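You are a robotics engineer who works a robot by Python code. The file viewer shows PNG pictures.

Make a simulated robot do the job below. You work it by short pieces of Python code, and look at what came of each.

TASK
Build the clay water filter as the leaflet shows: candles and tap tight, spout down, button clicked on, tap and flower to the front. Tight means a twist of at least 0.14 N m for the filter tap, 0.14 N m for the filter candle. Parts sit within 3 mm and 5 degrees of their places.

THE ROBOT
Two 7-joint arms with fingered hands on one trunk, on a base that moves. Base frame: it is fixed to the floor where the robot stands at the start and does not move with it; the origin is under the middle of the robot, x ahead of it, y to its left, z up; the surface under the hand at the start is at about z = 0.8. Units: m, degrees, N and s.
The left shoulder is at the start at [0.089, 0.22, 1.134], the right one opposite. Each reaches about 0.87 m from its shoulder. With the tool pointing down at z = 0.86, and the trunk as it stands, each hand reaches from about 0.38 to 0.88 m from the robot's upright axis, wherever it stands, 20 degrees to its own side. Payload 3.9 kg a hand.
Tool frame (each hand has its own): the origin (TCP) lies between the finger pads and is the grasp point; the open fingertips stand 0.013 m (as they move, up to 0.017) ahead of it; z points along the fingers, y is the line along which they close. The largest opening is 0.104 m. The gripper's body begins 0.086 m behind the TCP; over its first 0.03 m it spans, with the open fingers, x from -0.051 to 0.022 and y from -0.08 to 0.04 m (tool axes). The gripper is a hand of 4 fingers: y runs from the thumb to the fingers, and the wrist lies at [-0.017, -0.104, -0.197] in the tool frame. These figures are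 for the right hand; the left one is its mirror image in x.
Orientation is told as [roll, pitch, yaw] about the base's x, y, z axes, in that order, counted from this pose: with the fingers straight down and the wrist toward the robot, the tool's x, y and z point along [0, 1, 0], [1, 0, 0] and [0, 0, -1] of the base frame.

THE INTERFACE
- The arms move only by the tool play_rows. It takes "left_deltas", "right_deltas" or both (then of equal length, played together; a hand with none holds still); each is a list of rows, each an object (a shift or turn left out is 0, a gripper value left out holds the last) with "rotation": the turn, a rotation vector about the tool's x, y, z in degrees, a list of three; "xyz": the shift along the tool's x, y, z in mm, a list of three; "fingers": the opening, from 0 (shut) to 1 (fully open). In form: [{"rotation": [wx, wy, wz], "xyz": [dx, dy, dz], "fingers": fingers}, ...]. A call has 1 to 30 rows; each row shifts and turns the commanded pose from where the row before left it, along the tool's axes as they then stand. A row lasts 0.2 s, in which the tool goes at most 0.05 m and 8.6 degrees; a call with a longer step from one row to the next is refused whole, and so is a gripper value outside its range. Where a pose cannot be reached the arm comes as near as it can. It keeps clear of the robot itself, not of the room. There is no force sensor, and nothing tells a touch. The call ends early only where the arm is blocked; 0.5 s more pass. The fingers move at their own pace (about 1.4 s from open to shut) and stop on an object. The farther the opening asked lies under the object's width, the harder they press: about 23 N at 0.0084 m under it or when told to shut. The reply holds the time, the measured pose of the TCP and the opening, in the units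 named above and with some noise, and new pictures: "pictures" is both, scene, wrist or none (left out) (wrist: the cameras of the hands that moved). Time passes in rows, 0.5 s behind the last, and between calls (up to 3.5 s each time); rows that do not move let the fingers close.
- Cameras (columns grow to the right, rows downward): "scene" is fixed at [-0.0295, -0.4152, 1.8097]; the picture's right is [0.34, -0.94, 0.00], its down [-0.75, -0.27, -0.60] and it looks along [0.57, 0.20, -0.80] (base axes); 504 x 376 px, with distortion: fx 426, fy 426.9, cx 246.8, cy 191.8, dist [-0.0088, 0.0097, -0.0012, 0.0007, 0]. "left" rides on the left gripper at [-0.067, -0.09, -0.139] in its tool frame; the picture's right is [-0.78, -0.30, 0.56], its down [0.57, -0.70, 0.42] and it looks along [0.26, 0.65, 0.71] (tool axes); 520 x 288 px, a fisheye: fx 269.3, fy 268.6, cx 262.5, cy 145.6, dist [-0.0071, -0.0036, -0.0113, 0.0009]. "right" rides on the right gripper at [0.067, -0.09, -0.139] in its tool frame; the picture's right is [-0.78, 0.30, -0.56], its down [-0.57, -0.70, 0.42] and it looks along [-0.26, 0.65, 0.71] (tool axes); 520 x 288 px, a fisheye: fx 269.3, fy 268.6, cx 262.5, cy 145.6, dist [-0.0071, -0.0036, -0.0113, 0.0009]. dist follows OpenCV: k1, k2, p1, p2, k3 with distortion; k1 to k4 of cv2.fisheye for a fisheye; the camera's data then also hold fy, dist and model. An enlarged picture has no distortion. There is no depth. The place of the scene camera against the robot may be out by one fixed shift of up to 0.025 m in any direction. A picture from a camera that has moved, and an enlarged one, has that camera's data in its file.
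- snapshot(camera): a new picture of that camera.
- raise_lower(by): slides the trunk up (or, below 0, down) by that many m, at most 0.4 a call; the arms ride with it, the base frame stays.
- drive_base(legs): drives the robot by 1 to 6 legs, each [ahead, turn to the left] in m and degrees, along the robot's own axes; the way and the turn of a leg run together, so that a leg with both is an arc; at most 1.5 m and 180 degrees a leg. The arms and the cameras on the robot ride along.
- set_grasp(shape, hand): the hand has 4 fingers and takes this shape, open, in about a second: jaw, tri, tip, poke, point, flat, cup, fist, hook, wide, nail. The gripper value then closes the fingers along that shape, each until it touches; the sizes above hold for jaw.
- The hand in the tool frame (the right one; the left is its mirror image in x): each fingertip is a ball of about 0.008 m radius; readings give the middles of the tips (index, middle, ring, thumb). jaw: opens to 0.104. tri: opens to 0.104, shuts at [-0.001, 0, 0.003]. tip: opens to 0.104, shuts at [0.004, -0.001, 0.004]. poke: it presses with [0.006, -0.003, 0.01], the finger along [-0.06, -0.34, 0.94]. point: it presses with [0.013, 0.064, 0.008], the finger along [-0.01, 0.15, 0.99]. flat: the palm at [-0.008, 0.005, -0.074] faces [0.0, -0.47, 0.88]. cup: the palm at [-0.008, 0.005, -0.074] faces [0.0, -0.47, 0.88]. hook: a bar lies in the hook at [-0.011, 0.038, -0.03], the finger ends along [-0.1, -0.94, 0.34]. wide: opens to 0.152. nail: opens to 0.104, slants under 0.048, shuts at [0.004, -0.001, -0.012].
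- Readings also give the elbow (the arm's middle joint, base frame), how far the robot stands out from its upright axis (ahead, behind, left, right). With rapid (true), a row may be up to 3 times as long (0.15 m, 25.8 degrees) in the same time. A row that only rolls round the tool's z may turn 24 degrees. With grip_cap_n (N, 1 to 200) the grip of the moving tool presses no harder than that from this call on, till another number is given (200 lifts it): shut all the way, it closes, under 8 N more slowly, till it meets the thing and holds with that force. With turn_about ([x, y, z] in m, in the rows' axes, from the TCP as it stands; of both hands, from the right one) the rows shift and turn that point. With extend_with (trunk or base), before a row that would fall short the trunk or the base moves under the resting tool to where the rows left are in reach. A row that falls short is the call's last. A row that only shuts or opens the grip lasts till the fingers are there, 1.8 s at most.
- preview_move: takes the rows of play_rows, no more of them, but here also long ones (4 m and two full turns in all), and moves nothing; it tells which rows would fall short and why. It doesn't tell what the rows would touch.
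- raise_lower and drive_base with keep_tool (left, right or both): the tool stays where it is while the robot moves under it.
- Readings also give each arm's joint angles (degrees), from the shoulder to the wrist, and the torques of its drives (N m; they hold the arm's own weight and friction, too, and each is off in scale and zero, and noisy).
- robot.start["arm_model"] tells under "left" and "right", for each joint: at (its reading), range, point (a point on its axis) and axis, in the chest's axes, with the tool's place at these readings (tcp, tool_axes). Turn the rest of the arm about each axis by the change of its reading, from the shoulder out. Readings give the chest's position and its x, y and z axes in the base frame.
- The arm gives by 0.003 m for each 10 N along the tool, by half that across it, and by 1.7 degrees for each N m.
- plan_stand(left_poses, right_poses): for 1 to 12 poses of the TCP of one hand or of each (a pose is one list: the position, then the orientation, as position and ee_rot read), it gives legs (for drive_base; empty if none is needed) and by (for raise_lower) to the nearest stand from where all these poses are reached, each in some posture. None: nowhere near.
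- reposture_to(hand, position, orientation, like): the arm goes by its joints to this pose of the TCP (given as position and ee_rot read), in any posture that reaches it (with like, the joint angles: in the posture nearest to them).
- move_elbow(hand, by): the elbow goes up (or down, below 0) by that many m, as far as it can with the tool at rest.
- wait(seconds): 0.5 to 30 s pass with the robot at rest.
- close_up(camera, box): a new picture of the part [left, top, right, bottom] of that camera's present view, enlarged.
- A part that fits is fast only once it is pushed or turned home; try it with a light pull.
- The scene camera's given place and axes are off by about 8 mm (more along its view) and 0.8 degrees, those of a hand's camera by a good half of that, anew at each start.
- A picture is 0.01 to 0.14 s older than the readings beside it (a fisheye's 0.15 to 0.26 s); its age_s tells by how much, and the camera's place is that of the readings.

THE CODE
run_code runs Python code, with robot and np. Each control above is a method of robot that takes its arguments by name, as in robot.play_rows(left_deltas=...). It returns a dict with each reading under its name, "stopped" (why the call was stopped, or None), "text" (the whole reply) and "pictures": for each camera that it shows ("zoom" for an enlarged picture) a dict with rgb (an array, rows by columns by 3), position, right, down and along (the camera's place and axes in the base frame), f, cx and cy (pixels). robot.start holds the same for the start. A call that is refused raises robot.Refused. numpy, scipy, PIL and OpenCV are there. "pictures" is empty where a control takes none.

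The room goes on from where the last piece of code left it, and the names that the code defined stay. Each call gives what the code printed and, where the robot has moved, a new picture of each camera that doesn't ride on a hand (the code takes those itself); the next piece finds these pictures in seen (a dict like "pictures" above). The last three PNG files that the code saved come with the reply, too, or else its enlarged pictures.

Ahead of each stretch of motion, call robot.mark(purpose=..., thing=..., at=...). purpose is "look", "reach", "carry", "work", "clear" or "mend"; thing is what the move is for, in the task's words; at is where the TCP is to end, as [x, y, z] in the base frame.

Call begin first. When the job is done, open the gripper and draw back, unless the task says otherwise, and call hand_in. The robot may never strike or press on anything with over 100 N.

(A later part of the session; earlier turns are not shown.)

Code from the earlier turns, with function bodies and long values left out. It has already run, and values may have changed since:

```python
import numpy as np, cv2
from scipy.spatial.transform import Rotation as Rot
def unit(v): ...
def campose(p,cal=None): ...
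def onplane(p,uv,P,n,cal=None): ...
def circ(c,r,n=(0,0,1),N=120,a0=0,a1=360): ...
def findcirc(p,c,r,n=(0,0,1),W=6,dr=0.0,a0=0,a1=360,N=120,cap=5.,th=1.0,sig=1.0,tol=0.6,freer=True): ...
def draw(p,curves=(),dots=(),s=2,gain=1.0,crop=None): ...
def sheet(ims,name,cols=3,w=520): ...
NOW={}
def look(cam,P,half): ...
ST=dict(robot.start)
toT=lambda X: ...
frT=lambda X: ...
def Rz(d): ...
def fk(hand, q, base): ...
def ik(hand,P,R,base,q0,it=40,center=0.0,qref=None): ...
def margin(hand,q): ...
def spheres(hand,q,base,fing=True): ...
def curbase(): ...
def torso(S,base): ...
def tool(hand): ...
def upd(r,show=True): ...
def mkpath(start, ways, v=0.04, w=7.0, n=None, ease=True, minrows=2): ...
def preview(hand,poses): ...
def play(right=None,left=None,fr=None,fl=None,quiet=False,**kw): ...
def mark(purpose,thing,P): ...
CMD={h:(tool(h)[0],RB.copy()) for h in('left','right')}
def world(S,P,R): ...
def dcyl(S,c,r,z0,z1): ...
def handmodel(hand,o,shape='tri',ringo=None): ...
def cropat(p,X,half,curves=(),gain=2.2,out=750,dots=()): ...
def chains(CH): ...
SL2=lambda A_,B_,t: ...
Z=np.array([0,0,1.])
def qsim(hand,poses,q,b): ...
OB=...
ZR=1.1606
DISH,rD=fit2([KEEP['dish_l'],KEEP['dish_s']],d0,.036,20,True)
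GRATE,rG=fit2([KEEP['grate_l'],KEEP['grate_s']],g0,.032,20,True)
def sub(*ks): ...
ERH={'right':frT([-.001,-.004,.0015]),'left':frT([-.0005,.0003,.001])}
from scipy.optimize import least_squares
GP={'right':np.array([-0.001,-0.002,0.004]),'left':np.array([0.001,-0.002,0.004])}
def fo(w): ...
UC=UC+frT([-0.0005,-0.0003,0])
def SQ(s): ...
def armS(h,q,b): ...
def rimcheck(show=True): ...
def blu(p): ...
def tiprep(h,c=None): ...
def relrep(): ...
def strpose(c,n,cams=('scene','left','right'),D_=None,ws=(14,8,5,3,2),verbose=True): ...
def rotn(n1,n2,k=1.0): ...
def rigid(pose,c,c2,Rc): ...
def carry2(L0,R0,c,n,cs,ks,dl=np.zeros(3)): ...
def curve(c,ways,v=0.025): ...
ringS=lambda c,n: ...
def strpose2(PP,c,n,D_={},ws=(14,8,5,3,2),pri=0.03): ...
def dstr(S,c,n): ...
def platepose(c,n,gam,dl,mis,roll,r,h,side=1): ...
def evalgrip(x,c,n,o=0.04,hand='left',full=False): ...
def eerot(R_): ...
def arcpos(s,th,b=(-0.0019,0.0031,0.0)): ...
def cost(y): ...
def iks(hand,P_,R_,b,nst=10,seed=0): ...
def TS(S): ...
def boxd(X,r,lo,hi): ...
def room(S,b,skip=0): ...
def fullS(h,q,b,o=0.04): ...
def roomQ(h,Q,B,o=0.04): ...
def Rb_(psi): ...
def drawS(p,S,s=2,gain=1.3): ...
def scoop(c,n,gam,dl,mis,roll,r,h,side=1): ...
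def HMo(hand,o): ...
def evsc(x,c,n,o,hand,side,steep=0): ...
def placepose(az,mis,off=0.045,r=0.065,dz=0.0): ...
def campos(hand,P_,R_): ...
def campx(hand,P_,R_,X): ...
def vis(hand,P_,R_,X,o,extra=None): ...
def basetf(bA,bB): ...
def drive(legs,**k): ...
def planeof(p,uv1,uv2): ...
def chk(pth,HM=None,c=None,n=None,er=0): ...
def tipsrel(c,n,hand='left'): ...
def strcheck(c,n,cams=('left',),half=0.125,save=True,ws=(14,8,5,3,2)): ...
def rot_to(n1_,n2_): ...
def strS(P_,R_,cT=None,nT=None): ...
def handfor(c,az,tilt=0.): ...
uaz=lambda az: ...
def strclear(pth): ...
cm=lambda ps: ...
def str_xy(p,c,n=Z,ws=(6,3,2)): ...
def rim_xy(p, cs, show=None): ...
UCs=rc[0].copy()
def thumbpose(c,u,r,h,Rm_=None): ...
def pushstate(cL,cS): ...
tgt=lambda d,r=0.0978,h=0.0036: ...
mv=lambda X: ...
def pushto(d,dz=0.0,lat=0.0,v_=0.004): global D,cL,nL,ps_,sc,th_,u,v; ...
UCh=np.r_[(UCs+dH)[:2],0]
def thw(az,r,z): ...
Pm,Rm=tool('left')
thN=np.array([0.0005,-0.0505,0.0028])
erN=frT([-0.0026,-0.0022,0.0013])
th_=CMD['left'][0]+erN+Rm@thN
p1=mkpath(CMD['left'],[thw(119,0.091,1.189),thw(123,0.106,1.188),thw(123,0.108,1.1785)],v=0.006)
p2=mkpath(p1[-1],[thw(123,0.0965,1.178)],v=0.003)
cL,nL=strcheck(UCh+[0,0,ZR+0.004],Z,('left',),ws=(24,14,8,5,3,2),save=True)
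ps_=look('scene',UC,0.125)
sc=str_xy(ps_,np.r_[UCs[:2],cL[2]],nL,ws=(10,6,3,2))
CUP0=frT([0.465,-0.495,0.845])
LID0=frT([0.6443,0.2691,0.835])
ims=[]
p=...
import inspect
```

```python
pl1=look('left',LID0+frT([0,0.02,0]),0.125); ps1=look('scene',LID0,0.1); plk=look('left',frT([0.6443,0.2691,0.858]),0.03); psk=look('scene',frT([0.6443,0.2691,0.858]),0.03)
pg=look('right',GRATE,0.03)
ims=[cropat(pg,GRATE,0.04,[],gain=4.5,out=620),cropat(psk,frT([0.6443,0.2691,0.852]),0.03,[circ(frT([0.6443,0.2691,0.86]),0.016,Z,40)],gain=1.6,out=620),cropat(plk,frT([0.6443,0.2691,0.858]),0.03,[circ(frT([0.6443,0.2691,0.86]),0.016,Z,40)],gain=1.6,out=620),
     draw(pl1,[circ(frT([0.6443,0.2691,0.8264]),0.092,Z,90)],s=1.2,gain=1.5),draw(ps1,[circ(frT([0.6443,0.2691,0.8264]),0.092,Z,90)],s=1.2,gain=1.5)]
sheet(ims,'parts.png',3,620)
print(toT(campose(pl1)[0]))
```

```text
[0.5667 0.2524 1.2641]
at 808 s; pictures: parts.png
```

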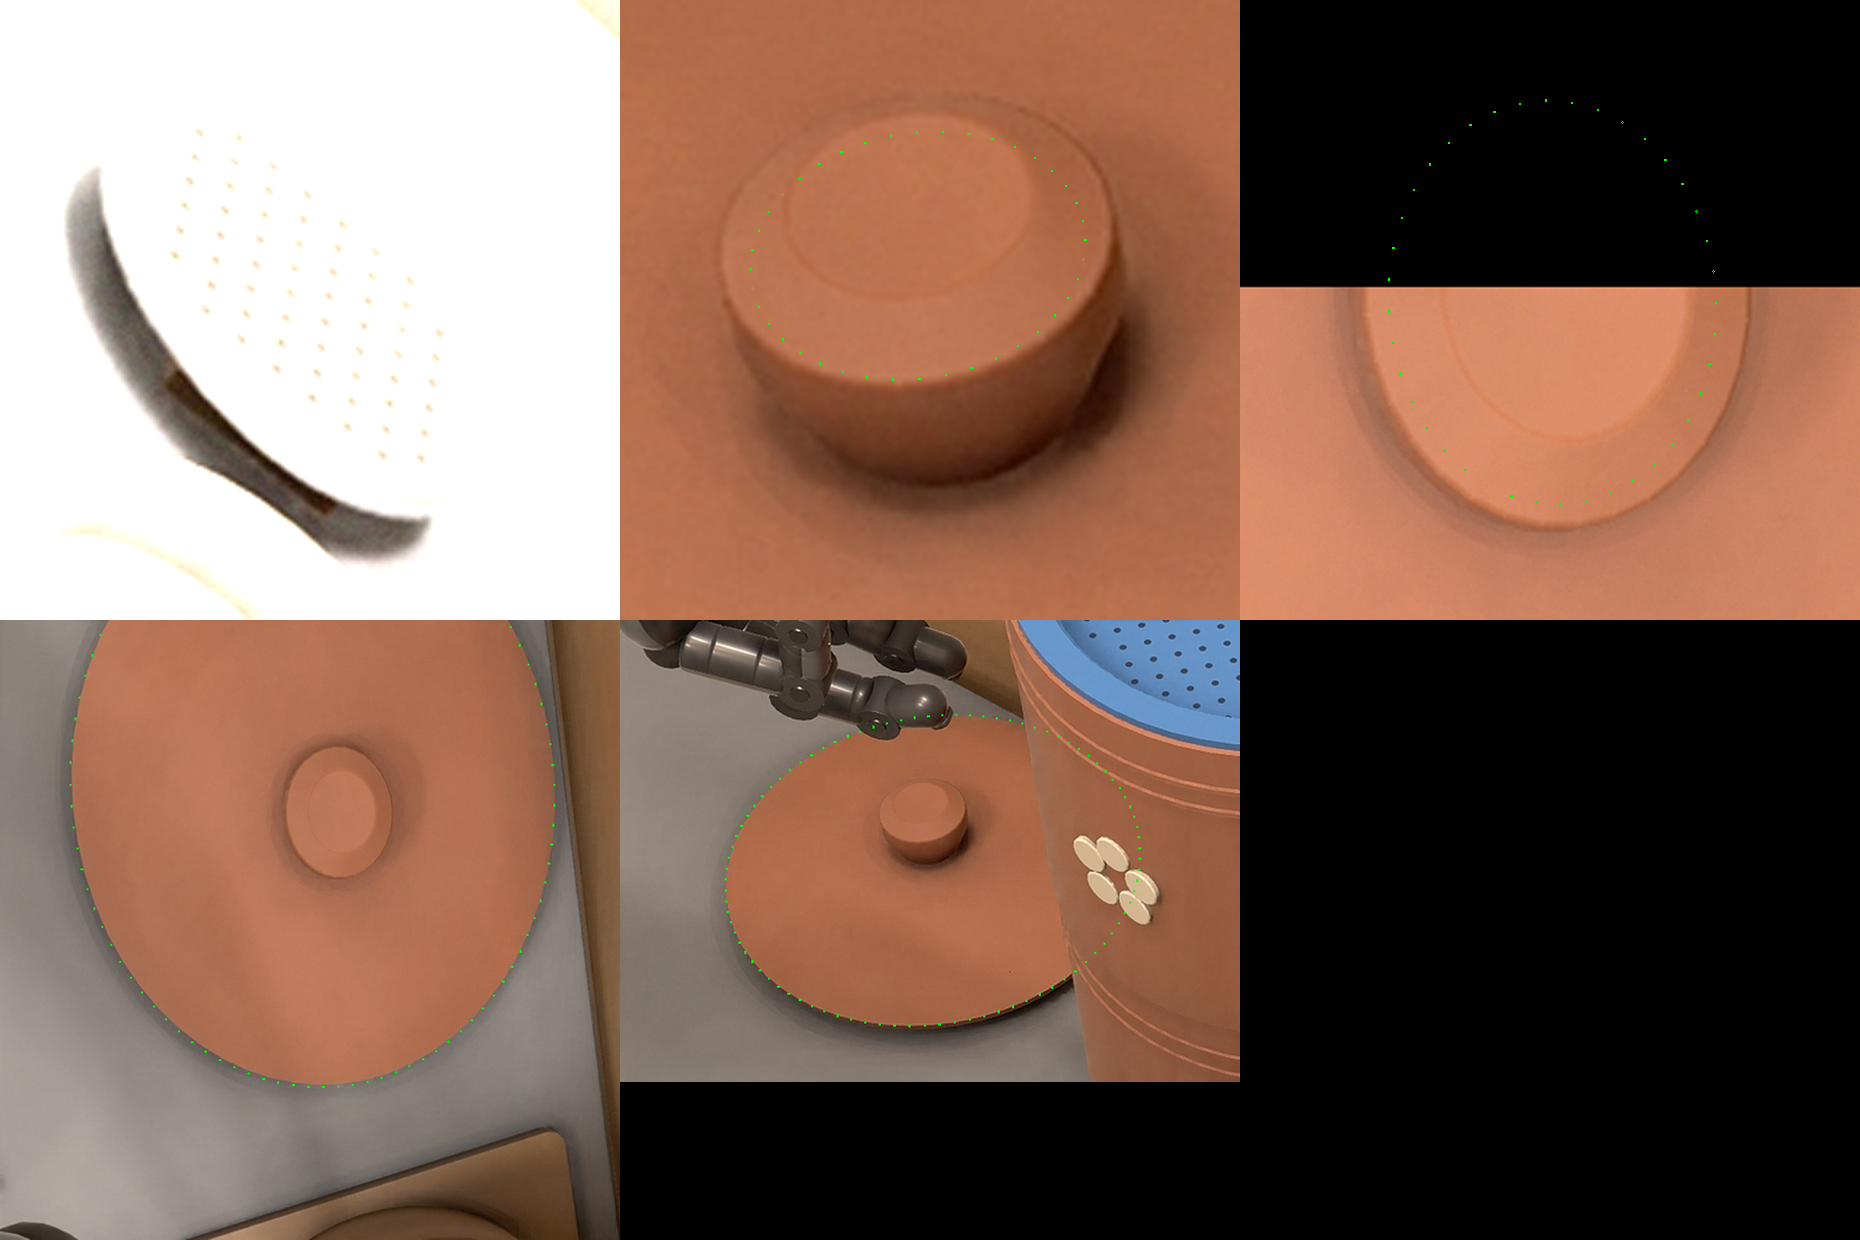

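```python
LIDC=frT([0.6443,0.2691,0.8264])
im=cropat(psk,frT([0.6443,0.2691,0.852]),0.03,[circ(np.r_[LIDC[:2],0.8625],0.019,Z,60),circ(np.r_[LIDC[:2],0.8672],0.0118,Z,40),circ(np.r_[LIDC[:2],0.8445],0.015,Z,40)],gain=1.6,out=620)
im2=cropat(pl1,frT([0.6443,0.2691,0.858]),0.03,[circ(np.r_[LIDC[:2],0.8625],0.019,Z,60),circ(np.r_[LIDC[:2],0.8672],0.0118,Z,40)],gain=1.6,out=620)
sheet([im,im2],'parts.png',2,620)
def cont(hand,poses,q,b,n=None):
    pth=mkpath(poses[0],poses[1:],v=0.04); return qsim(hand,pth,q,b)
qL=np.array(ST['left_joint angles']); bn=curbase()
for x in (-0.06,-0.03,0.0):
  for zc in (1.2,1.28):
    for psi in (-20,-45):
        b=bn.copy(); b[0]=x; b[3]=zc; R_=Rb_(psi)
        A_=(np.r_[LIDC[:2],0.853],R_); o=iks('left',*A_,b,nst=4)
        if not o: print(x,zc,psi,'no'); continue
        q=np.array(o[0][1],float); s=cont('left',[A_,(frT([0.62,0.26,1.1]),R_),(frT([0.615,0.2,1.22]),R_),(np.r_[UC[:2],1.22],R_),(np.r_[UC[:2],1.195],R_)],q,b)
        print(x,zc,psi,o[0][0],o[0][1],'|',SQ(s))
```

```text
-0.06 1.2 -20 50 [56, 27, -52, 61, 46, -51, 22] | e0.000 m27 q6 53 dq5 env0.063 torso0.126 [93, 17, -52, 67, 58, -84, 44]
-0.06 1.2 -45 46 [60, 23, -45, 49, 69, -53, -22] | e0.000 m30 q6 54 dq5 env0.053 torso0.128 [92, 18, -47, 63, 70, -78, 15]
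-0.06 1.28 -20 42 [55, 19, -56, 45, 47, -40, 18] | e0.000 m32 q6 42 dq7 env0.063 torso0.125 [84, 17, -54, 73, 51, -81, 47]
-0.06 1.28 -45 no
-0.03 1.2 -20 54 [50, 31, -50, 72, 41, -54, 27] | e0.000 m24 q6 56 dq6 env0.063 torso0.132 [91, 20, -51, 77, 58, -88, 49]
-0.03 1.2 -45 52 [53, 29, -45, 64, 64, -55, -14] | e0.000 m28 q6 56 dq5 env0.053 torso0.136 [89, 22, -47, 74, 70, -81, 21]
-0.03 1.28 -20 48 [48, 25, -54, 60, 40, -44, 25] | e0.000 m28 q6 46 dq6 env0.063 torso0.130 [81, 20, -54, 82, 50, -84, 51]
-0.03 1.28 -45 45 [53, 22, -48, 50, 67, -46, -23] | e0.000 m34 q6 47 dq7 env0.053 torso0.131 [80, 22, -50, 80, 63, -76, 23]
0.0 1.2 -20 57 [45, 34, -49, 82, 38, -57, 30] | e0.000 m21 q6 59 dq6 env0.063 torso0.137 [89, 23, -51, 85, 58, -91, 53]
0.0 1.2 -45 56 [48, 33, -44, 76, 60, -56, -8] | e0.000 m26 q6 57 dq6 env0.053 torso0.141 [87, 25, -47, 84, 69, -82, 27]
0.0 1.28 -20 52 [43, 29, -53, 71, 34, -47, 30] | e0.000 m25 q6 49 dq6 env0.063 torso0.135 [79, 22, -54, 90, 49, -87, 55]
0.0 1.28 -45 51 [46, 28, -48, 64, 61, -47, -14] | e0.000 m32 q6 48 dq6 env0.053 torso0.137 [78, 24, -50, 89, 62, -78, 28]
at 808 s; pictures: parts.png
```

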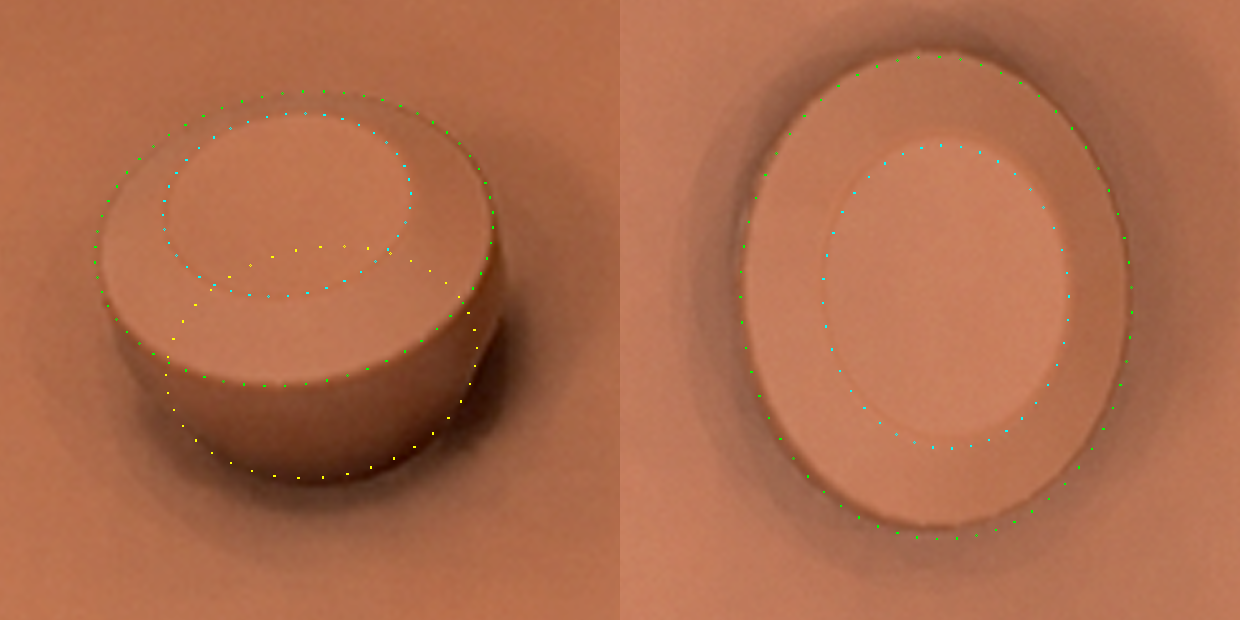

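```python
pc=look('scene',CUP0,0.055)
sc_=640/pc['rgb'].shape[1]
# points read from the earlier sheet (640 px wide tile, offset 1280)
rimpts=np.array([(1476,305),(1490,255),(1555,226),(1630,250),(1672,335),(1655,400),(1500,375)],float)-[1280,0]
botpts=np.array([(1485,298),(1520,288),(1570,305),(1603,345),(1615,392)],float)-[1280,0]
def fitpts(p,pts,z):
    X=np.array([onplane(p,(u+.5)/sc_-.5,np.array([0,0,z]),Z) for u in pts])[:,:2]
    s=least_squares(lambda x:np.linalg.norm(X-x[:2],axis=1)-x[2],np.r_[X.mean(0),0.024]); return toT(np.r_[s.x[:2],z]).round(4),round(s.x[2],4)
print('bottom',fitpts(pc,botpts,0.818))
for z in (0.855,0.86,0.865,0.87): print('rim',fitpts(pc,rimpts,z))
RING=frT([0.4855,0.0325,0.829])
pr=look('scene',RING,0.06)
o=findcirc(pr,RING,0.0378,W=4,th=.5); print('ring inner',toT(o['c']).round(4),round(o['r'],4))
o=findcirc(pr,RING,0.041,W=3,th=.5); print('ring outer',toT(o['c']).round(4),round(o['r'],4))
draw(pr,[circ(RING,0.0378,Z,60),circ(RING,0.041,Z,60),circ(np.r_[UC[:2],0.825],0.092,Z,120)],s=2,gain=1.8).save('ring.png')
def sidepose(X,al,th,s,roll=0):
    u=uaz(al); z=-u*np.cos(np.radians(th))-Z*np.sin(np.radians(th)); y=np.cross(Z,-u)*s
    return np.asarray(X,float),np.c_[np.cross(y,z),y,z]@Rz(roll)
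for x,zc in [(-0.05,1.2),(-0.05,1.3),(0.0,1.3),(-0.05,1.38)]:
    b=bn.copy(); b[0]=x; b[3]=zc; print('--- base',x,'chest',zc)
    for nm,h,ps in [('dish put 165','left',sidepose(frT([0.4855,0.0325,0.835]),165,27,-1)),('dish put 190','left',sidepose(frT([0.4855,0.0325,0.835]),190,27,-1)),('dish get 190','left',sidepose(DISH,190,27,-1)),('grate get 190','left',sidepose(GRATE,190,27,-1)),('cup put 205','right',sidepose(frT([0.4855,0.0325,0.862]),205,25,-1)),('cup get 170','right',sidepose(CUP0,170,25,-1))]:
        o=iks(h,*ps,b,nst=6); print(nm,[(k[0],k[1]) for k in o[:3]])
```

```text
bottom (array([ 0.4686, -0.4803,  0.818 ]), np.float64(0.0236))
rim (array([ 0.473 , -0.4816,  0.855 ]), np.float64(0.0279))
rim (array([ 0.4709, -0.4811,  0.86  ]), np.float64(0.0278))
rim (array([ 0.4688, -0.4807,  0.865 ]), np.float64(0.0276))
rim (array([ 0.4667, -0.4803,  0.87  ]), np.float64(0.0275))
ring inner [0.4857 0.0334 0.829 ] 0.0372
ring outer [0.4863 0.034  0.829 ] 0.0407
--- base -0.05 chest 1.2
dish put 165 [(51, [39, 41, -77, 93, -28, 4, 4]), (43, [39, 41, -78, 101, 13, -3, -36]), (39, [36, 41, -73, 105, 34, -9, -59])]
dish put 190 [(45, [30, 32, -74, 99, -32, -28, 5]), (45, [25, 30, -69, 99, -28, -27, -4]), (44, [20, 26, -65, 100, -24, -27, -15])]
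dish get 190 [(53, [13, 63, -47, 91, -9, 18, -12]), (50, [16, 66, -52, 94, 5, 16, -23]), (44, [24, 72, -63, 100, 36, 14, -48])]
grate get 190 [(66, [20, 68, -54, 78, 3, 31, -17]), (62, [28, 73, -68, 82, 21, 30, -29]), (58, [42, 77, -87, 86, 41, 32, -42])]
cup put 205 [(7, [-21, -16, -29, 96, -91, -50, 155]), (7, [36, 37, -69, 114, 157, 106, -9]), (5, [-23, -18, -28, 96, -93, -48, 155])]
cup get 170 [(31, [12, 97, -82, 113, -13, -80, -129]), (13, [57, 95, -134, 113, -9, -81, -119]), (12, [-31, 12, 29, 118, 152, 45, -48])]
--- base -0.05 chest 1.3
dish put 165 [(56, [35, 33, -80, 88, 40, 3, -70]), (55, [34, 32, -80, 86, 30, 5, -60]), (54, [31, 31, -77, 80, 2, 8, -35])]
dish put 190 [(41, [14, 18, -59, 76, -65, -8, 18]), (38, [11, 15, -56, 76, -56, -8, 4]), (36, [8, 13, -54, 78, -42, -8, -15])]
dish get 190 [(70, [15, 50, -52, 74, -2, 24, -27]), (68, [11, 46, -43, 70, -19, 28, -16]), (64, [23, 57, -67, 80, 30, 22, -49])]
grate get 190 [(57, [26, 56, -68, 59, 17, 39, -32]), (54, [40, 60, -93, 65, 45, 41, -47]), (52, [20, 50, -52, 54, -4, 41, -22])]
cup put 205 [(23, [-11, 0, -32, 100, 108, 60, -29]), (13, [54, 27, -116, 90, -1, -102, -141]), (13, [32, 29, -74, 96, 151, 97, 1])]
cup get 170 [(38, [4, 77, -75, 92, -19, -77, -129]), (18, [-20, -5, 39, 102, 139, 24, -51]), (10, [50, 74, -137, 95, -1, -80, -107])]
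--- base 0.0 chest 1.3
dish put 165 [(55, [23, 32, -74, 88, -10, 5, -31]), (52, [18, 29, -65, 81, -45, 13, -2]), (50, [24, 34, -75, 94, 23, -1, -62])]
dish put 190 [(44, [9, 21, -62, 84, -65, -13, 15]), (43, [8, 20, -61, 84, -63, -12, 12]), (39, [2, 16, -56, 84, -54, -10, -5])]
dish get 190 [(65, [1, 47, -37, 79, -24, 26, -16]), (63, [3, 50, -42, 81, -13, 24, -23]), (55, [10, 59, -56, 89, 21, 20, -48])]
grate get 190 [(67, [28, 67, -80, 77, 39, 37, -50]), (67, [12, 58, -53, 69, 4, 36, -30]), (64, [8, 53, -43, 66, -9, 38, -22])]
cup put 205 [(19, [-24, -4, -33, 106, 99, 54, -28]), (8, [37, 31, -85, 102, 156, 106, 8]), (6, [53, 27, -119, 97, -2, -109, -138])]
cup get 170 [(36, [-3, 80, -74, 96, -23, -79, -125]), (15, [-26, -8, 41, 105, 145, 18, -56]), (8, [47, 76, -139, 99, -5, -84, -102])]
--- base -0.05 chest 1.38
dish put 165 [(46, [37, 23, -90, 67, 42, 18, -68]), (45, [36, 22, -88, 66, 36, 17, -64]), (41, [27, 18, -74, 57, -3, 21, -38])]
dish put 190 [(21, [2, -2, -42, 70, 23, -4, -97]), (19, [2, -4, -38, 58, -36, 8, -41]), (16, [1, -7, -32, 55, -52, 12, -31])]
dish get 190 [(56, [28, 45, -79, 58, 37, 34, -53]), (56, [28, 45, -79, 58, 37, 34, -53]), (47, [18, 36, -53, 49, -1, 35, -34])]
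grate get 190 [(20, [38, 33, -113, 22, 58, 59, -40]), (17, [37, 32, -111, 19, 55, 59, -38]), (17, [37, 32, -111, 19, 55, 59, -38])]
cup put 205 [(22, [46, 18, -118, 70, -3, -93, -137]), (16, [30, 21, -77, 77, 148, 89, 10]), (6, [63, 8, -141, 74, 23, -92, -121])]
cup get 170 [(43, [8, 63, -81, 71, -21, -72, -124]), (11, [42, 59, -136, 76, 6, -76, -101]), (9, [-1, -14, 65, 83, 139, -1, -70])]
at 808 s; pictures: ring.png
```

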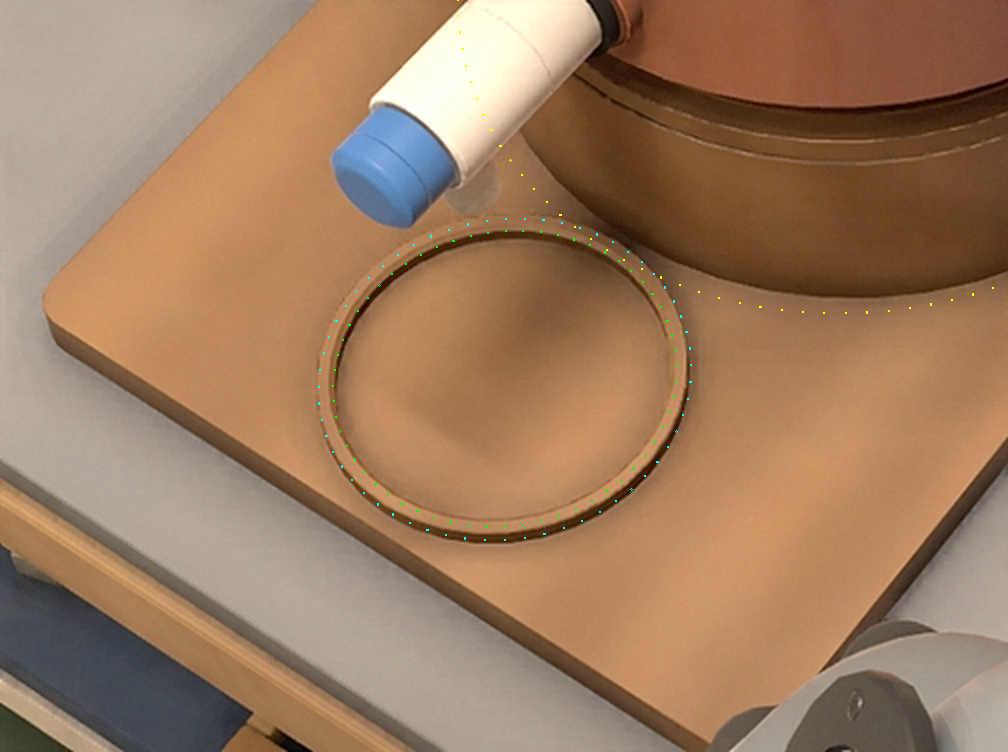

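```python
CUP=frT([0.4687,-0.4805,0.8155]); RING=frT([0.486,0.0336,0.829])
def tipmodel(hand,o):
    S=handmodel('right',o); cur_=chains([([(-.012,.033,-.083),(-.012,.032,-.033),(-.011,0.006,-.031),(-.011,-.003,-.05)],[.011,.011,.01,.008])])
    S=np.vstack([S[:12],cur_,S[24:]]); return S*[-1,1,1,1] if hand=='left' else S
for k in ('strainer','posts'): OB.pop(k,None)
OB['pots']=lambda S:min(dcyl(S,UC,.092,.86,ZR+0.003),dcyl(S,UC,.0895,.8,.86))
OB['spout']=lambda S:dcyl(S,frT([0.489,0.0325,0]),.0065,.8996,.92)
OB['ring']=lambda S:dcyl(S,RING,.0407,.8,.829)
FIX=lambda:sub('pots','tap','spout','plate','table','riser')
for nm,h,HM,X in [('dish','left',tipmodel('left',0.072),frT([0.486,0.0336,0.845])),('grate','left',tipmodel('left',0.064),frT([0.486,0.0336,0.852])),('cup','right',handmodel('right',0.054),frT([0.486,0.0336,0.872]))]:
  for s_ in (-1,1):
    for th in (15,25,35,50):
        print(nm,s_,th,[ (al,round(1e3*min(f(world(HM,*sidepose(X+uaz(al)*0.004,al,th,s_))) for f in FIX().values()))) for al in (140,160,180,200,220,235)])
```

```text
dish -1 15 [(140, -17), (160, 1), (180, 1), (200, 1), (220, 1), (235, 1)]
dish -1 25 [(140, 1), (160, 1), (180, 1), (200, 1), (220, 1), (235, 1)]
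dish -1 35 [(140, 1), (160, 1), (180, 1), (200, 1), (220, 1), (235, 1)]
dish -1 50 [(140, -4), (160, -4), (180, -4), (200, -4), (220, -4), (235, -4)]
dish 1 15 [(140, -11), (160, -11), (180, -8), (200, -10), (220, -10), (235, -11)]
dish 1 25 [(140, -7), (160, -7), (180, -2), (200, -3), (220, -5), (235, -6)]
dish 1 35 [(140, 2), (160, 2), (180, 5), (200, 5), (220, 4), (235, 3)]
dish 1 50 [(140, 5), (160, 10), (180, 10), (200, 10), (220, 10), (235, 3)]
grate -1 15 [(140, -10), (160, 8), (180, 8), (200, 8), (220, 8), (235, 7)]
grate -1 25 [(140, 8), (160, 8), (180, 8), (200, 8), (220, 8), (235, 7)]
grate -1 35 [(140, 2), (160, 2), (180, 2), (200, 1), (220, 0), (235, -1)]
grate -1 50 [(140, -9), (160, -9), (180, -9), (200, -10), (220, -11), (235, -11)]
grate 1 15 [(140, -8), (160, -8), (180, -5), (200, -5), (220, -6), (235, -7)]
grate 1 25 [(140, 0), (160, 0), (180, 3), (200, 4), (220, 2), (235, 1)]
grate 1 35 [(140, 6), (160, 9), (180, 11), (200, 12), (220, 11), (235, 5)]
grate 1 50 [(140, 5), (160, 16), (180, 16), (200, 16), (220, 14), (235, 6)]
cup -1 15 [(140, 13), (160, 14), (180, 12), (200, 12), (220, 11), (235, 4)]
cup -1 25 [(140, 13), (160, 23), (180, 21), (200, 20), (220, 10), (235, 3)]
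cup -1 35 [(140, 13), (160, 22), (180, 23), (200, 20), (220, 9), (235, 2)]
cup -1 50 [(140, 11), (160, 13), (180, 15), (200, 12), (220, 8), (235, 1)]
cup 1 15 [(140, 5), (160, 2), (180, 2), (200, 1), (220, 3), (235, 4)]
cup 1 25 [(140, -3), (160, -5), (180, -6), (200, -7), (220, -6), (235, -4)]
cup 1 35 [(140, -9), (160, -11), (180, -11), (200, -13), (220, -12), (235, -11)]
cup 1 50 [(140, -18), (160, -20), (180, -17), (200, -15), (220, -14), (235, -15)]
at 808 s; pictures: none, as the robot has not moved
```

```python
def pinchpose(X,al,th,s,t_,i_):
    t_=np.asarray(t_,float); i_=np.asarray(i_,float); ay=unit(i_-t_); az_=unit(np.array([0,0,1.])-ay*ay[2]); Pf=np.c_[np.cross(ay,az_),ay,az_]
    R_=sidepose(X,al,th,s)[1]@Pf.T; return np.asarray(X,float)-R_@((t_+i_)/2),R_
def tipsnom(hand,o): h=o/2+0.008; sx=-1 if hand=='left' else 1; return np.array([0,-h,0.0025]),np.array([sx*(.0088+.003*(h-.0265)/.0335),h,0.004])
def mm(f,S): return round(1e3*f(S))
nonpinch=lambda HM:np.vstack([HM[:6],HM[12:36],HM[36:46],HM[52:]])
for s_,ths in((-1,(20,28)),(1,(42,50,58))):
  for th in ths:
    for al in (150,180,210):
        HM=tipmodel('left',0.072); tt=tipsnom('left',0.072); out=[]
        for X in (frT([0.486,0.0336,0.837]),frT([0.486,0.0336,0.847])):
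            S=world(HM,*pinchpose(X,al,th,s_,*tt)); out.append((min(mm(f,S) for f in sub('pots','tap','spout').values()),min(mm(f,S) for f in sub('plate','table').values()),mm(OB['ring'],S)))
        S=world(nonpinch(HM),*pinchpose(X,al,th,s_,*tt)); dd=mm(lambda S:dcyl(S,X,.036,X[2]-.012,X[2]+.002),S)
        HM=tipmodel('left',0.064); tt=tipsnom('left',0.064); X=frT([0.486,0.0336,0.852]); S=world(HM,*pinchpose(X,al,th,s_,*tt)); g1=min(mm(f,S) for f in sub('pots','tap','spout').values())
        S=world(nonpinch(HM),*pinchpose(np.r_[GRATE[:2],0.8245],al,th,s_,*tt)); g2=mm(OB['table'],S),mm(OB['grate'],S)
        print(s_,th,al,'dish',out,'curled to dish',dd,'| grate: tap',g1,'curled to table/grate',g2)
for x,zc in [(-0.05,1.2),(-0.05,1.3)]:
    b=bn.copy(); b[0]=x; b[3]=zc; print('--- base',x,'chest',zc)
    for nm,h,ps in [('put 150','left',sidepose(frT([0.4855,0.0325,0.835]),150,50,1)),('put 170','left',sidepose(frT([0.4855,0.0325,0.835]),170,50,1)),('dish get 170','left',sidepose(DISH,170,50,1)),('grate get 180','left',sidepose(GRATE,180,50,1)),('cup put 215','right',sidepose(frT([0.4855,0.0325,0.862]),215,32,-1)),('cup get 180','right',sidepose(CUP0,180,32,-1))]:
        o=iks(h,*ps,b,nst=7); print(nm,[(k[0],k[1]) for k in o[:4]])
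```

```text
-1 20 150 dish [(14, 3, 0), (9, 7, 10)] curled to dish 7 | grate: tap 5 curled to table/grate (8, 10)
-1 20 180 dish [(14, 3, 0), (10, 13, 10)] curled to dish 7 | grate: tap 6 curled to table/grate (8, 10)
-1 20 210 dish [(12, 3, 0), (9, 13, 10)] curled to dish 7 | grate: tap 8 curled to table/grate (8, 10)
-1 28 150 dish [(7, 3, 0), (3, 13, 10)] curled to dish 9 | grate: tap 0 curled to table/grate (13, 12)
-1 28 180 dish [(6, 3, 0), (3, 13, 10)] curled to dish 9 | grate: tap 1 curled to table/grate (13, 12)
-1 28 210 dish [(5, 3, 0), (2, 13, 10)] curled to dish 9 | grate: tap 2 curled to table/grate (13, 12)
1 42 150 dish [(18, -4, 0), (18, 6, 10)] curled to dish -1 | grate: tap 18 curled to table/grate (-7, 0)
1 42 180 dish [(33, 3, 0), (28, 12, 10)] curled to dish -1 | grate: tap 25 curled to table/grate (-7, 0)
1 42 210 dish [(19, 0, 0), (19, 10, 10)] curled to dish -1 | grate: tap 18 curled to table/grate (-7, 0)
1 50 150 dish [(18, 3, 0), (17, 13, 10)] curled to dish 3 | grate: tap 15 curled to table/grate (2, 4)
1 50 180 dish [(24, 3, 0), (19, 13, 10)] curled to dish 3 | grate: tap 17 curled to table/grate (2, 4)
1 50 210 dish [(19, 3, 0), (19, 13, 10)] curled to dish 3 | grate: tap 18 curled to table/grate (2, 4)
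1 58 150 dish [(11, 3, 0), (8, 13, 10)] curled to dish 8 | grate: tap 7 curled to table/grate (10, 9)
1 58 180 dish [(11, 3, 0), (10, 13, 10)] curled to dish 8 | grate: tap 10 curled to table/grate (10, 9)
1 58 210 dish [(13, 3, 0), (10, 13, 10)] curled to dish 8 | grate: tap 10 curled to table/grate (10, 9)
--- base -0.05 chest 1.2
put 150 [(22, [39, 19, -80, 97, -11, -86, 150]), (15, [3, -8, -48, 89, -48, -68, 115]), (12, [1, -11, -46, 89, -50, -66, 113]), (12, [0, -11, -46, 89, -50, -65, 113])]
put 170 [(16, [111, -4, -131, 97, 66, -71, -145]), (7, [8, -16, -49, 77, -55, -83, 134]), (5, [76, 12, -107, 94, 33, -97, -167]), (5, [6, -18, -47, 76, -58, -81, 133])]
dish get 170 [(40, [2, 17, -21, 101, -25, -63, 112]), (31, [0, 8, -15, 100, -29, -60, 103]), (15, [29, 60, -65, 107, -3, -69, 157]), (7, [90, 57, -140, 109, 12, -60, -157])]
grate get 180 [(44, [5, 21, -15, 94, -23, -63, 116]), (34, [5, 11, -7, 93, -28, -60, 107]), (13, [9, -10, 10, 91, -38, -52, 89]), (11, [30, 64, -65, 100, 3, -67, 161])]
cup put 215 [(14, [61, 45, -110, 116, -4, -100, -158]), (10, [-22, -13, -30, 103, -74, -46, 133]), (10, [20, 38, -52, 121, 154, 90, -30]), (8, [23, 40, -55, 121, 156, 92, -27])]
cup get 180 [(31, [-12, 102, -58, 113, -19, -66, -135]), (21, [-23, -2, 27, 110, -30, -34, 114]), (9, [61, 102, -138, 113, -20, -68, -125]), (9, [61, 102, -138, 113, -20, -68, -125])]
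--- base -0.05 chest 1.3
put 150 [(24, [24, 9, -72, 77, -29, -70, 148]), (8, [-3, -15, -39, 71, -63, -49, 125]), (8, [23, 10, -55, 87, 156, 71, -53]), (5, [-5, -18, -36, 70, -66, -47, 123])]
put 170 [(18, [25, -2, -53, 76, 146, 86, -40]), (17, [83, -4, -130, 78, 47, -79, -152]), (9, [11, -14, -50, 59, -55, -74, 149]), (7, [32, 0, -78, 66, -19, -88, 165])]
dish get 170 [(24, [0, 1, -10, 82, -41, -43, 111]), (23, [0, 0, -9, 82, -41, -42, 110]), (17, [18, 44, -58, 87, -17, -59, 155]), (11, [0, -12, 3, 81, -46, -36, 98])]
grate get 180 [(28, [6, 5, -3, 74, -40, -43, 116]), (27, [6, 4, -2, 74, -40, -43, 116]), (11, [22, 48, -59, 80, -11, -58, 161]), (9, [61, 56, -118, 84, 7, -56, -163])]
cup put 215 [(20, [53, 35, -113, 97, -9, -93, -152]), (15, [21, 34, -62, 105, 149, 83, -17]), (7, [-21, -16, -19, 85, -94, -33, 156]), (6, [34, 37, -75, 103, 158, 89, -6])]
cup get 180 [(37, [-4, 82, -67, 94, -26, -65, -135]), (11, [-12, -12, 41, 90, -45, -13, 117]), (9, [-31, 18, 25, 102, 155, 32, -48]), (7, [53, 80, -140, 96, -13, -71, -111])]
at 808 s; pictures: none, as the robot has not moved
```

```python
def famik(h,ps,b,q0):
    q,e=ik(h,*ps,b,np.array(q0,float),it=60,center=.02)
    if e>0.001: return 'no'
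    best=(margin(h,q),q)
    for k in range(6):
        q,e=ik(h,*ps,b,q,it=10,center=.2)
        if e<0.001 and margin(h,q)>best[0] and torso(spheres(h,q,b),b)>0.03: best=(margin(h,q),q)
    return '%d %s'%(best[0],np.round(best[1]).astype(int).tolist())
for x in (-0.08,-0.04):
  for zc in (1.22,1.32,1.42):
    b=bn.copy(); b[0]=x; b[3]=zc; print('--- base',x,'chest',zc)
    print('  cup put',[(al,th,famik('right',sidepose(frT([0.486,0.0336,0.862]),al,th,-1),b,[40,35,-100,95,-9,-90,-150])) for al,th in ((215,22),(222,30),(222,42))])
    print('  cupB put',[(al,th,famik('right',sidepose(frT([0.486,0.0336,0.852]),al,th,1),b,[30,32,-74,99,-32,-28,5])) for al,th in ((150,15),(170,15))])
    print('  dish',[(al,famik('left',sidepose(X,al,19,-1),b,[30,32,-74,99,-32,-28,5])) for X,al in ((frT([0.486,0.0336,0.837]),200),(frT([0.486,0.0336,0.837]),212),(DISH,230),(GRATE,235))])
```

```text
--- base -0.08 chest 1.22
  cup put [(215, 22, '19 [57, 40, -110, 103, -14, -96, -151]'), (222, 30, '22 [71, 43, -122, 110, -4, -88, -149]'), (222, 42, '19 [84, 41, -128, 115, 14, -83, -152]')]
  cupB put [(150, 15, '46 [13, 24, -59, 91, -59, -63, 16]'), (170, 15, '45 [10, 36, -56, 98, -62, -39, 20]')]
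  dish [(200, '42 [21, 20, -65, 85, -55, -29, 13]'), (212, '37 [23, 14, -68, 81, -55, -44, 15]'), (230, '58 [11, 42, -44, 86, -58, -29, 30]'), (235, '66 [11, 45, -36, 78, -63, -22, 39]')]
--- base -0.08 chest 1.32
  cup put [(215, 22, '25 [45, 30, -108, 81, -21, -87, -147]'), (222, 30, '23 [54, 35, -116, 89, -14, -82, -149]'), (222, 42, '20 [68, 33, -126, 96, 6, -79, -152]')]
  cupB put [(150, 15, '39 [12, 17, -58, 70, -73, -56, 34]'), (170, 15, '52 [11, 29, -57, 77, -85, -36, 45]')]
  dish [(200, '37 [25, 15, -68, 61, -88, -26, 52]'), (212, '30 [23, 8, -69, 57, -76, -38, 41]'), (230, '58 [16, 35, -48, 62, -88, -28, 63]'), (235, '51 [16, 36, -37, 54, -105, -21, 79]')]
--- base -0.08 chest 1.42
  cup put [(215, 22, '35 [37, 15, -112, 49, -23, -76, -136]'), (222, 30, '27 [41, 22, -112, 60, -22, -71, -144]'), (222, 42, '18 [51, 24, -120, 71, -4, -71, -153]')]
  cupB put [(150, 15, '29 [20, 6, -65, 36, -81, -56, 60]'), (170, 15, '43 [21, 21, -71, 47, -94, -45, 71]')]
  dish [(200, '18 [32, -3, -74, 20, -117, -35, 93]'), (212, 'no'), (230, '21 [28, 20, -55, 23, -115, -36, 99]'), (235, 'no')]
--- base -0.04 chest 1.22
  cup put [(215, 22, '15 [48, 42, -105, 107, -22, -99, -155]'), (222, 30, '21 [67, 45, -121, 115, -8, -94, -150]'), (222, 42, '19 [80, 43, -127, 120, 10, -89, -152]')]
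  cupB put [(150, 15, '47 [7, 25, -59, 97, -63, -64, 15]'), (170, 15, '40 [5, 39, -58, 104, -65, -42, 20]')]
  dish [(200, '44 [18, 22, -67, 91, -57, -33, 12]'), (212, '38 [18, 15, -69, 87, -58, -47, 13]'), (230, '50 [6, 46, -44, 93, -59, -32, 31]'), (235, '58 [5, 49, -37, 86, -63, -26, 40]')]
--- base -0.04 chest 1.32
  cup put [(215, 22, '23 [40, 32, -106, 86, -26, -92, -148]'), (222, 30, '22 [51, 37, -116, 94, -18, -87, -150]'), (222, 42, '21 [66, 34, -126, 102, 3, -85, -151]')]
  cupB put [(150, 15, '41 [7, 19, -59, 76, -75, -59, 33]'), (170, 15, '55 [6, 32, -59, 83, -85, -39, 43]')]
  dish [(200, '39 [19, 16, -68, 68, -87, -28, 45]'), (212, '32 [18, 10, -70, 64, -77, -41, 37]'), (230, '60 [10, 38, -48, 70, -86, -30, 59]'), (235, '60 [13, 43, -47, 63, -90, -29, 72]')]
--- base -0.04 chest 1.42
  cup put [(215, 22, '33 [33, 18, -108, 56, -29, -81, -138]'), (222, 30, '27 [39, 25, -113, 67, -24, -76, -144]'), (222, 42, '19 [49, 26, -120, 77, -7, -76, -152]')]
  cupB put [(150, 15, '32 [14, 9, -65, 45, -83, -59, 56]'), (170, 15, '46 [16, 23, -71, 55, -94, -47, 67]')]
  dish [(200, '26 [29, 4, -85, 33, -99, -39, 80]'), (212, '17 [23, -6, -68, 25, -104, -42, 71]'), (230, '36 [19, 25, -52, 38, -111, -36, 89]'), (235, '21 [25, 26, -54, 24, -117, -37, 105]')]
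at 808 s; pictures: none, as the robot has not moved
```

```python
bn=curbase(); XB=-0.05; ZC=1.23
b1=bn.copy(); b1[0]=XB; b2=b1.copy(); b2[3]=ZC; sh=np.array([XB-bn[0],0,ZC-bn[3]])
qL=np.array(ST['left_joint angles']); qR=np.array(ST['right_joint angles'])
Ball=[bn+(b1-bn)*t for t in np.linspace(0,1,4)]+[b1+(b2-b1)*t for t in np.linspace(0,1,6)]
RL=Rb_(-30)
Lw=(frT([0.635,0.272,0.955])-sh,RL)
L0=CMD['left']; print('turn',np.degrees(Rot.from_matrix(RL@L0[1].T).magnitude()))
pL=mkpath(L0,[(L0[0]+uaz(115)*0.07+[0,0,0.01],SL2(L0[1],RL,0.12)),Lw],v=0.03,w=7.5)
sL=qsim('left',pL,qL,bn); print(len(pL),SQ(sL),roomQ('left',sL['Q'],[bn]*len(sL['Q']),0.085),'ride',roomQ('left',[sL['q']]*len(Ball),Ball,0.06))
print(np.round(sL['Q'][::4]).astype(int).tolist())
for al,th in [(205,32),(215,30),(195,35)]:
    Rw=sidepose(CUP+[0,0,0.03]+uaz(al)*0.055+[0,0,0.075]-sh,al,th,-1); R0_=CMD['right']
    print('turn',np.degrees(Rot.from_matrix(Rw[1]@R0_[1].T).magnitude()))
    for mid in ([0.40,-0.33,1.08],[0.36,-0.36,1.04]):
        pR=mkpath(R0_,[(frT(mid),SL2(R0_[1],Rw[1],0.5)),Rw],v=0.03,w=7.5)
        sR=qsim('right',pR,qR,bn); print(al,len(pR),SQ(sR),roomQ('right',sR['Q'],[bn]*len(sR['Q']),0.08),'ride',roomQ('right',[sR['q']]*len(Ball),Ball,0.08))
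        print('   ',np.round(sR['Q'][::4]).astype(int).tolist())
```

```text
turn 136.69136216231482
21 e0.000 m42 q6 44 dq7 env0.217 torso0.162 [72, 45, -75, 76, 72, -44, 21] {'pot': 9} ride {'riser': 57}
[[68, 36, -68, 68, 98, -52, 133], [67, 43, -67, 71, 98, -58, 110], [69, 43, -68, 69, 92, -59, 86], [70, 44, -70, 71, 85, -57, 64], [71, 44, -72, 74, 78, -52, 43], [72, 45, -75, 75, 73, -45, 23]]
turn 151.49340047712047
205 23 e0.019 m2 q6 0 dq36 env-0.011 torso0.184 [-64, 54, 31, 117, 161, 16, -18] {'wr': -14} ride {'bench': 60, 'wr': -14}
    [[62, 102, -97, 131, 111, -22, -51], [51, 103, -86, 119, 153, -20, -76], [-31, 91, 1, 111, 155, -19, -66], [-44, 76, 15, 111, 152, -12, -52], [-53, 67, 23, 114, 151, 0, -35], [-64, 61, 30, 117, 161, 12, -24]]
205 23 e0.020 m2 q6 0 dq60 env-0.010 torso0.182 [-63, 53, 31, 116, 162, 16, -20] {'wr': -14} ride {'bench': 60, 'wr': -14}
    [[62, 102, -97, 131, 111, -22, -51], [48, 105, -86, 119, 162, -20, -88], [-41, 84, 6, 110, 155, -23, -74], [-46, 66, 15, 107, 152, -20, -61], [-52, 56, 22, 109, 150, -9, -43], [-63, 57, 29, 116, 155, 9, -22]]
turn 143.2435015893957
215 22 e0.010 m2 q6 0 dq34 env-0.034 torso0.189 [-64, 56, 33, 109, 162, -1, -18] {'wr': -34} ride {'bench': 62, 'wr': -34}
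    [[62, 102, -97, 131, 111, -22, -51], [51, 103, -85, 118, 154, -22, -77], [-29, 90, -1, 109, 155, -24, -65], [-41, 76, 15, 106, 153, -19, -51], [-51, 64, 25, 109, 151, -11, -33], [-64, 59, 32, 112, 151, 0, -12]]
215 22 e0.013 m2 q6 1 dq56 env-0.034 torso0.188 [-63, 55, 33, 108, 161, -1, -18] {'wr': -34} ride {'bench': 60, 'wr': -34}
    [[62, 102, -97, 131, 111, -22, -51], [46, 104, -84, 117, 162, -22, -87], [-38, 84, 4, 107, 156, -27, -73], [-43, 67, 15, 102, 153, -27, -59], [-50, 57, 24, 104, 151, -18, -40], [-63, 56, 32, 110, 152, -3, -15]]
turn 159.89327038407717
195 24 e0.027 m2 q6 0 dq38 env0.012 torso0.190 [-64, 57, 27, 124, 161, 36, -15] {'wr': 1} ride {'bench': 60, 'wr': 1}
    [[62, 102, -97, 131, 111, -22, -51], [52, 104, -86, 121, 151, -17, -74], [-33, 93, 1, 114, 159, -14, -69], [-46, 79, 14, 115, 155, -4, -55], [-54, 71, 21, 118, 155, 11, -39], [-64, 67, 27, 123, 161, 27, -23], [-64, 57, 27, 124, 161, 36, -15]]
195 24 e0.032 m3 q6 1 dq63 env0.012 torso0.184 [-62, 54, 26, 123, 159, 35, -17] {'wr': 2} ride {'bench': 58, 'wr': 2}
    [[62, 102, -97, 131, 111, -22, -51], [48, 105, -86, 120, 161, -18, -87], [-43, 86, 7, 112, 158, -18, -76], [-48, 68, 15, 111, 153, -12, -63], [-53, 58, 20, 114, 151, 1, -46], [-62, 58, 26, 120, 159, 21, -29], [-62, 54, 26, 123, 159, 35, -17]]
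at 808 s; pictures: none, as the robot has not moved
```

```python
JM=lambda hand,o:handmodel(hand,o,'jaw')
OB['cup']=lambda S:dcyl(S,CUP,.0276,.8,.8655)
for th in (15,22,30):
    HM=JM('right',0.05); X=frT([0.486,0.0336,0.8305+0.0295])
    o1=[{k:mm(f,world(HM,*sidepose(X+[0,0,dz],al,th,1))) for k,f in sub('pots','tap','spout','plate').items()} for al,dz in ((160,0),(160,0.012))]
    HM=JM('left',0.062); tt=tipsnom('left',0.064)
    o2=[{k:mm(f,world(HM,*pinchpose(frT([0.486,0.0336,z]),205,th,-1,*tt))) for k,f in sub('pots','tap','spout','plate').items()} for z in (0.837,0.852)]
    print(th,o1,o2)
def jpath(h,qa,qb,b,n):
    ts=np.linspace(0,1,n+1)[1:]; ts=0.5*(ts*ts*(3-2*ts))+0.5*ts
    return [tuple(fk(h,qa+(qb-qa)*t,b)[:2]) for t in ts]
def fixends(h,pth,start,qa,b,end):
    # blend the model's small end errors so the path starts at the commanded pose and ends at the goal
    P0,R0=fk(h,qa,b)[:2]; dP0=start[0]-P0; dR0=Rot.from_matrix(start[1]@R0.T).as_rotvec(); dP1=end[0]-pth[-1][0]; dR1=Rot.from_matrix(end[1]@pth[-1][1].T).as_rotvec(); n=len(pth)
    return [(P+dP0*(1-t)+dP1*t,Rot.from_rotvec(dR0*(1-t)+dR1*t).as_matrix()@R) for (P,R),t in zip(pth,np.arange(1,n+1)/n)]
def steps(start,pth):
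    A_=[start]+pth; return round(max(np.linalg.norm(a[0]-c[0]) for a,c in zip(A_,A_[1:])),3),round(max(np.degrees(Rot.from_matrix(a[1].T@c[1]).magnitude()) for a,c in zip(A_,A_[1:])),1)
for al in (135,150):
    Rw=sidepose(CUP+[0,0,0.0295]+uaz(al)*0.06+[0,0,0.05]-sh,al,22,1)
    for q0 in ([10,60,-56,105,-55,-39,20],[30,80,-80,115,-30,-39,0]):
        qb,e=ik('right',*Rw,bn,np.array(q0,float),it=60,center=.02)
        pR=fixends('right',jpath('right',qR,qb,bn,21),CMD['right'],qR,bn,Rw)
        sR=qsim('right',pR,qR,bn); print(al,np.round(qb),steps(CMD['right'],pR),SQ(sR),roomQ('right',sR['Q'],[bn]*len(sR['Q']),0.08),'ride',roomQ('right',[sR['q']]*len(Ball),Ball,0.08))
        print('   ',np.round(sR['Q'][::4]).astype(int).tolist(),[toT(p_[0]).round(2).tolist() for p_ in pR[::5]])
```

```text
15 [{'pots': 12, 'tap': 26, 'spout': 20, 'plate': 17}, {'pots': 12, 'tap': 17, 'spout': 19, 'plate': 29}] [{'pots': 11, 'tap': 32, 'spout': 21, 'plate': 3}, {'pots': 11, 'tap': 22, 'spout': 16, 'plate': 18}]
22 [{'pots': 9, 'tap': 24, 'spout': 19, 'plate': 17}, {'pots': 9, 'tap': 16, 'spout': 19, 'plate': 29}] [{'pots': 6, 'tap': 27, 'spout': 19, 'plate': 3}, {'pots': 6, 'tap': 19, 'spout': 14, 'plate': 18}]
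30 [{'pots': 5, 'tap': 20, 'spout': 19, 'plate': 17}, {'pots': 5, 'tap': 15, 'spout': 19, 'plate': 29}] [{'pots': 1, 'tap': 20, 'spout': 17, 'plate': 3}, {'pots': 1, 'tap': 14, 'spout': 14, 'plate': 18}]
135 [-40. 111. -35. 116. -57. -64.  91.] (np.float64(0.03), np.float64(7.2)) e0.000 m14 q6 23 dq10 env0.033 torso0.236 [23, 111, -100, 118, -61, -64, 91] {'wr': 33} ride {'bench': 46, 'wr': 33}
    [[62, 102, -97, 131, 111, -22, -51], [58, 102, -100, 128, 88, -27, -31], [50, 104, -101, 125, 50, -35, 1], [39, 107, -101, 123, 9, -46, 35], [31, 109, -101, 120, -28, -57, 65], [24, 111, -100, 118, -56, -63, 88]] [[0.31, -0.21, 1.04], [0.32, -0.34, 1.01], [0.33, -0.47, 1.02], [0.35, -0.5, 1.07], [0.34, -0.46, 1.09]]
135 [ -3. 111. -73. 118. -59. -64.  91.] (np.float64(0.029), np.float64(7.1)) e0.000 m14 q6 23 dq10 env0.033 torso0.236 [23, 111, -100, 118, -61, -64, 91] {'wr': 33} ride {'bench': 46, 'wr': 33}
    [[62, 102, -97, 131, 111, -22, -51], [58, 102, -100, 128, 88, -28, -31], [50, 104, -101, 126, 51, -36, 0], [40, 107, -100, 123, 10, -47, 34], [31, 109, -100, 120, -28, -56, 65], [24, 110, -100, 118, -56, -63, 87]] [[0.31, -0.21, 1.04], [0.32, -0.33, 1.01], [0.34, -0.46, 1.02], [0.36, -0.5, 1.07], [0.34, -0.46, 1.09]]
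150 [-37. 115. -43. 108. -78. -64. 108.] (np.float64(0.036), np.float64(8.0)) e0.000 m15 q6 23 dq11 env0.016 torso0.235 [22, 114, -101, 109, -84, -61, 107] {'wr': 12} ride {'bench': 46, 'wr': 16}
    [[62, 102, -97, 131, 111, -22, -51], [58, 103, -100, 127, 85, -27, -29], [49, 106, -101, 123, 43, -36, 6], [38, 109, -101, 118, -2, -47, 43], [30, 112, -102, 113, -45, -55, 76], [23, 113, -101, 110, -79, -60, 103]] [[0.32, -0.22, 1.04], [0.33, -0.37, 1.01], [0.36, -0.52, 1.05], [0.37, -0.53, 1.09], [0.33, -0.47, 1.09]]
150 [ -4. 114. -76. 109. -82. -62. 107.] (np.float64(0.034), np.float64(7.7)) e0.000 m15 q6 23 dq12 env0.016 torso0.235 [22, 114, -100, 109, -84, -61, 107] {'wr': 16} ride {'bench': 46, 'wr': 16}
    [[62, 102, -97, 131, 111, -22, -51], [58, 102, -100, 127, 84, -27, -29], [49, 105, -101, 123, 43, -36, 5], [39, 109, -100, 118, -3, -46, 43], [30, 111, -101, 113, -46, -54, 77], [23, 113, -101, 110, -79, -60, 103]] [[0.32, -0.22, 1.04], [0.34, -0.36, 1.01], [0.37, -0.5, 1.05], [0.38, -0.52, 1.09], [0.33, -0.47, 1.09]]
at 808 s; pictures: none, as the robot has not moved
```

```python
ALC=138
Rw=sidepose(CUP+[0,0,0.0295]+uaz(ALC)*0.06+[0,0,0.05]-sh,ALC,20,1)
qb,e=ik('right',*Rw,bn,np.array([23,111,-100,118,-61,-64,91.]),it=60,center=.02)
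pR=fixends('right',jpath('right',qR,qb,bn,len(pL)),CMD['right'],qR,bn,Rw)
sR=qsim('right',pR,qR,bn); print(steps(CMD['right'],pR),SQ(sR),roomQ('right',sR['Q'],[bn]*len(sR['Q']),0.08),'ride',roomQ('right',[sR['q']]*len(Ball),Ball,0.08))
a_=preview('left',pL)['text']; c_=preview('right',pR)['text']
if 'every row' in a_ and 'every row' in c_:
    mark('reach','lid',Lw[0])
    r=robot.set_grasp(shape='jaw',hand='right'); upd(r,False)
    r=play(right=pR,left=pL,fl=[fo(0.085)]*6+[fo(0.062)]*(len(pL)-6) if False else fo(0.064),fr=fo(0.08))
    bn=curbase(); b1=bn.copy(); b1[0]=XB; b2=b1.copy(); b2[3]=ZC
    Ball=[bn+(b1-bn)*t for t in np.linspace(0,1,4)]+[b1+(b2-b1)*t for t in np.linspace(0,1,6)]
    for h in ('left','right'): print(h,roomQ(h,[np.array(ST[h+'_joint angles'])]*len(Ball),Ball,0.08),ST[h+'_fingertips'])
```

```text
(np.float64(0.03), np.float64(7.2)) e0.000 m14 q6 23 dq11 env0.033 torso0.236 [22, 110, -100, 116, -66, -66, 93] {'wr': 33} ride {'bench': 46, 'wr': 33}
preview: every row is in reach
left 
preview: every row is in reach
right 
right t 813.2 T [ 0.3369 -0.4674  1.0916] err(mm,T) [-1.1 -5.1  5.4] rot(T) [-0.66 -0.41  0.24] open 0.079 
   q [28.0, 111.4, -106.8, 116.1, -66.6, -65.9, 92.6] tau [2.49, 11.59, 2.5, -0.32, 0.15, -1.1, 0.02] elbow [ 0.06 -0.5   1.5 ] chest 1.4206
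left t 813.2 T [0.546  0.2488 1.1465] err(mm,T) [-2.9 -1.3  0.3] rot(T) [-0.05 -0.   -0.17] open 0.0653 
   q [73.1, 46.4, -77.5, 77.6, 73.3, -42.9, 22.3] tau [21.43, 6.72, 9.34, 0.15, -0.81, 0.66, 0.06] elbow [0.12 0.39 1.4 ] chest 1.4206
left {'riser': 56} [[-0.0098, 0.0391, 0.0037], [0.0106, 0.0399, 0.004], [0.0298, -0.0068, -0.0541], [0.0003, -0.0413, 0.0026]]
right {'bench': 51, 'wr': 32} [[0.0105, 0.0467, 0.0038], [-0.0102, 0.0484, 0.0042], [-0.0336, 0.0476, 0.0002], [-0.0001, -0.0493, 0.0028]]
at 813 s; pictures: scene
```

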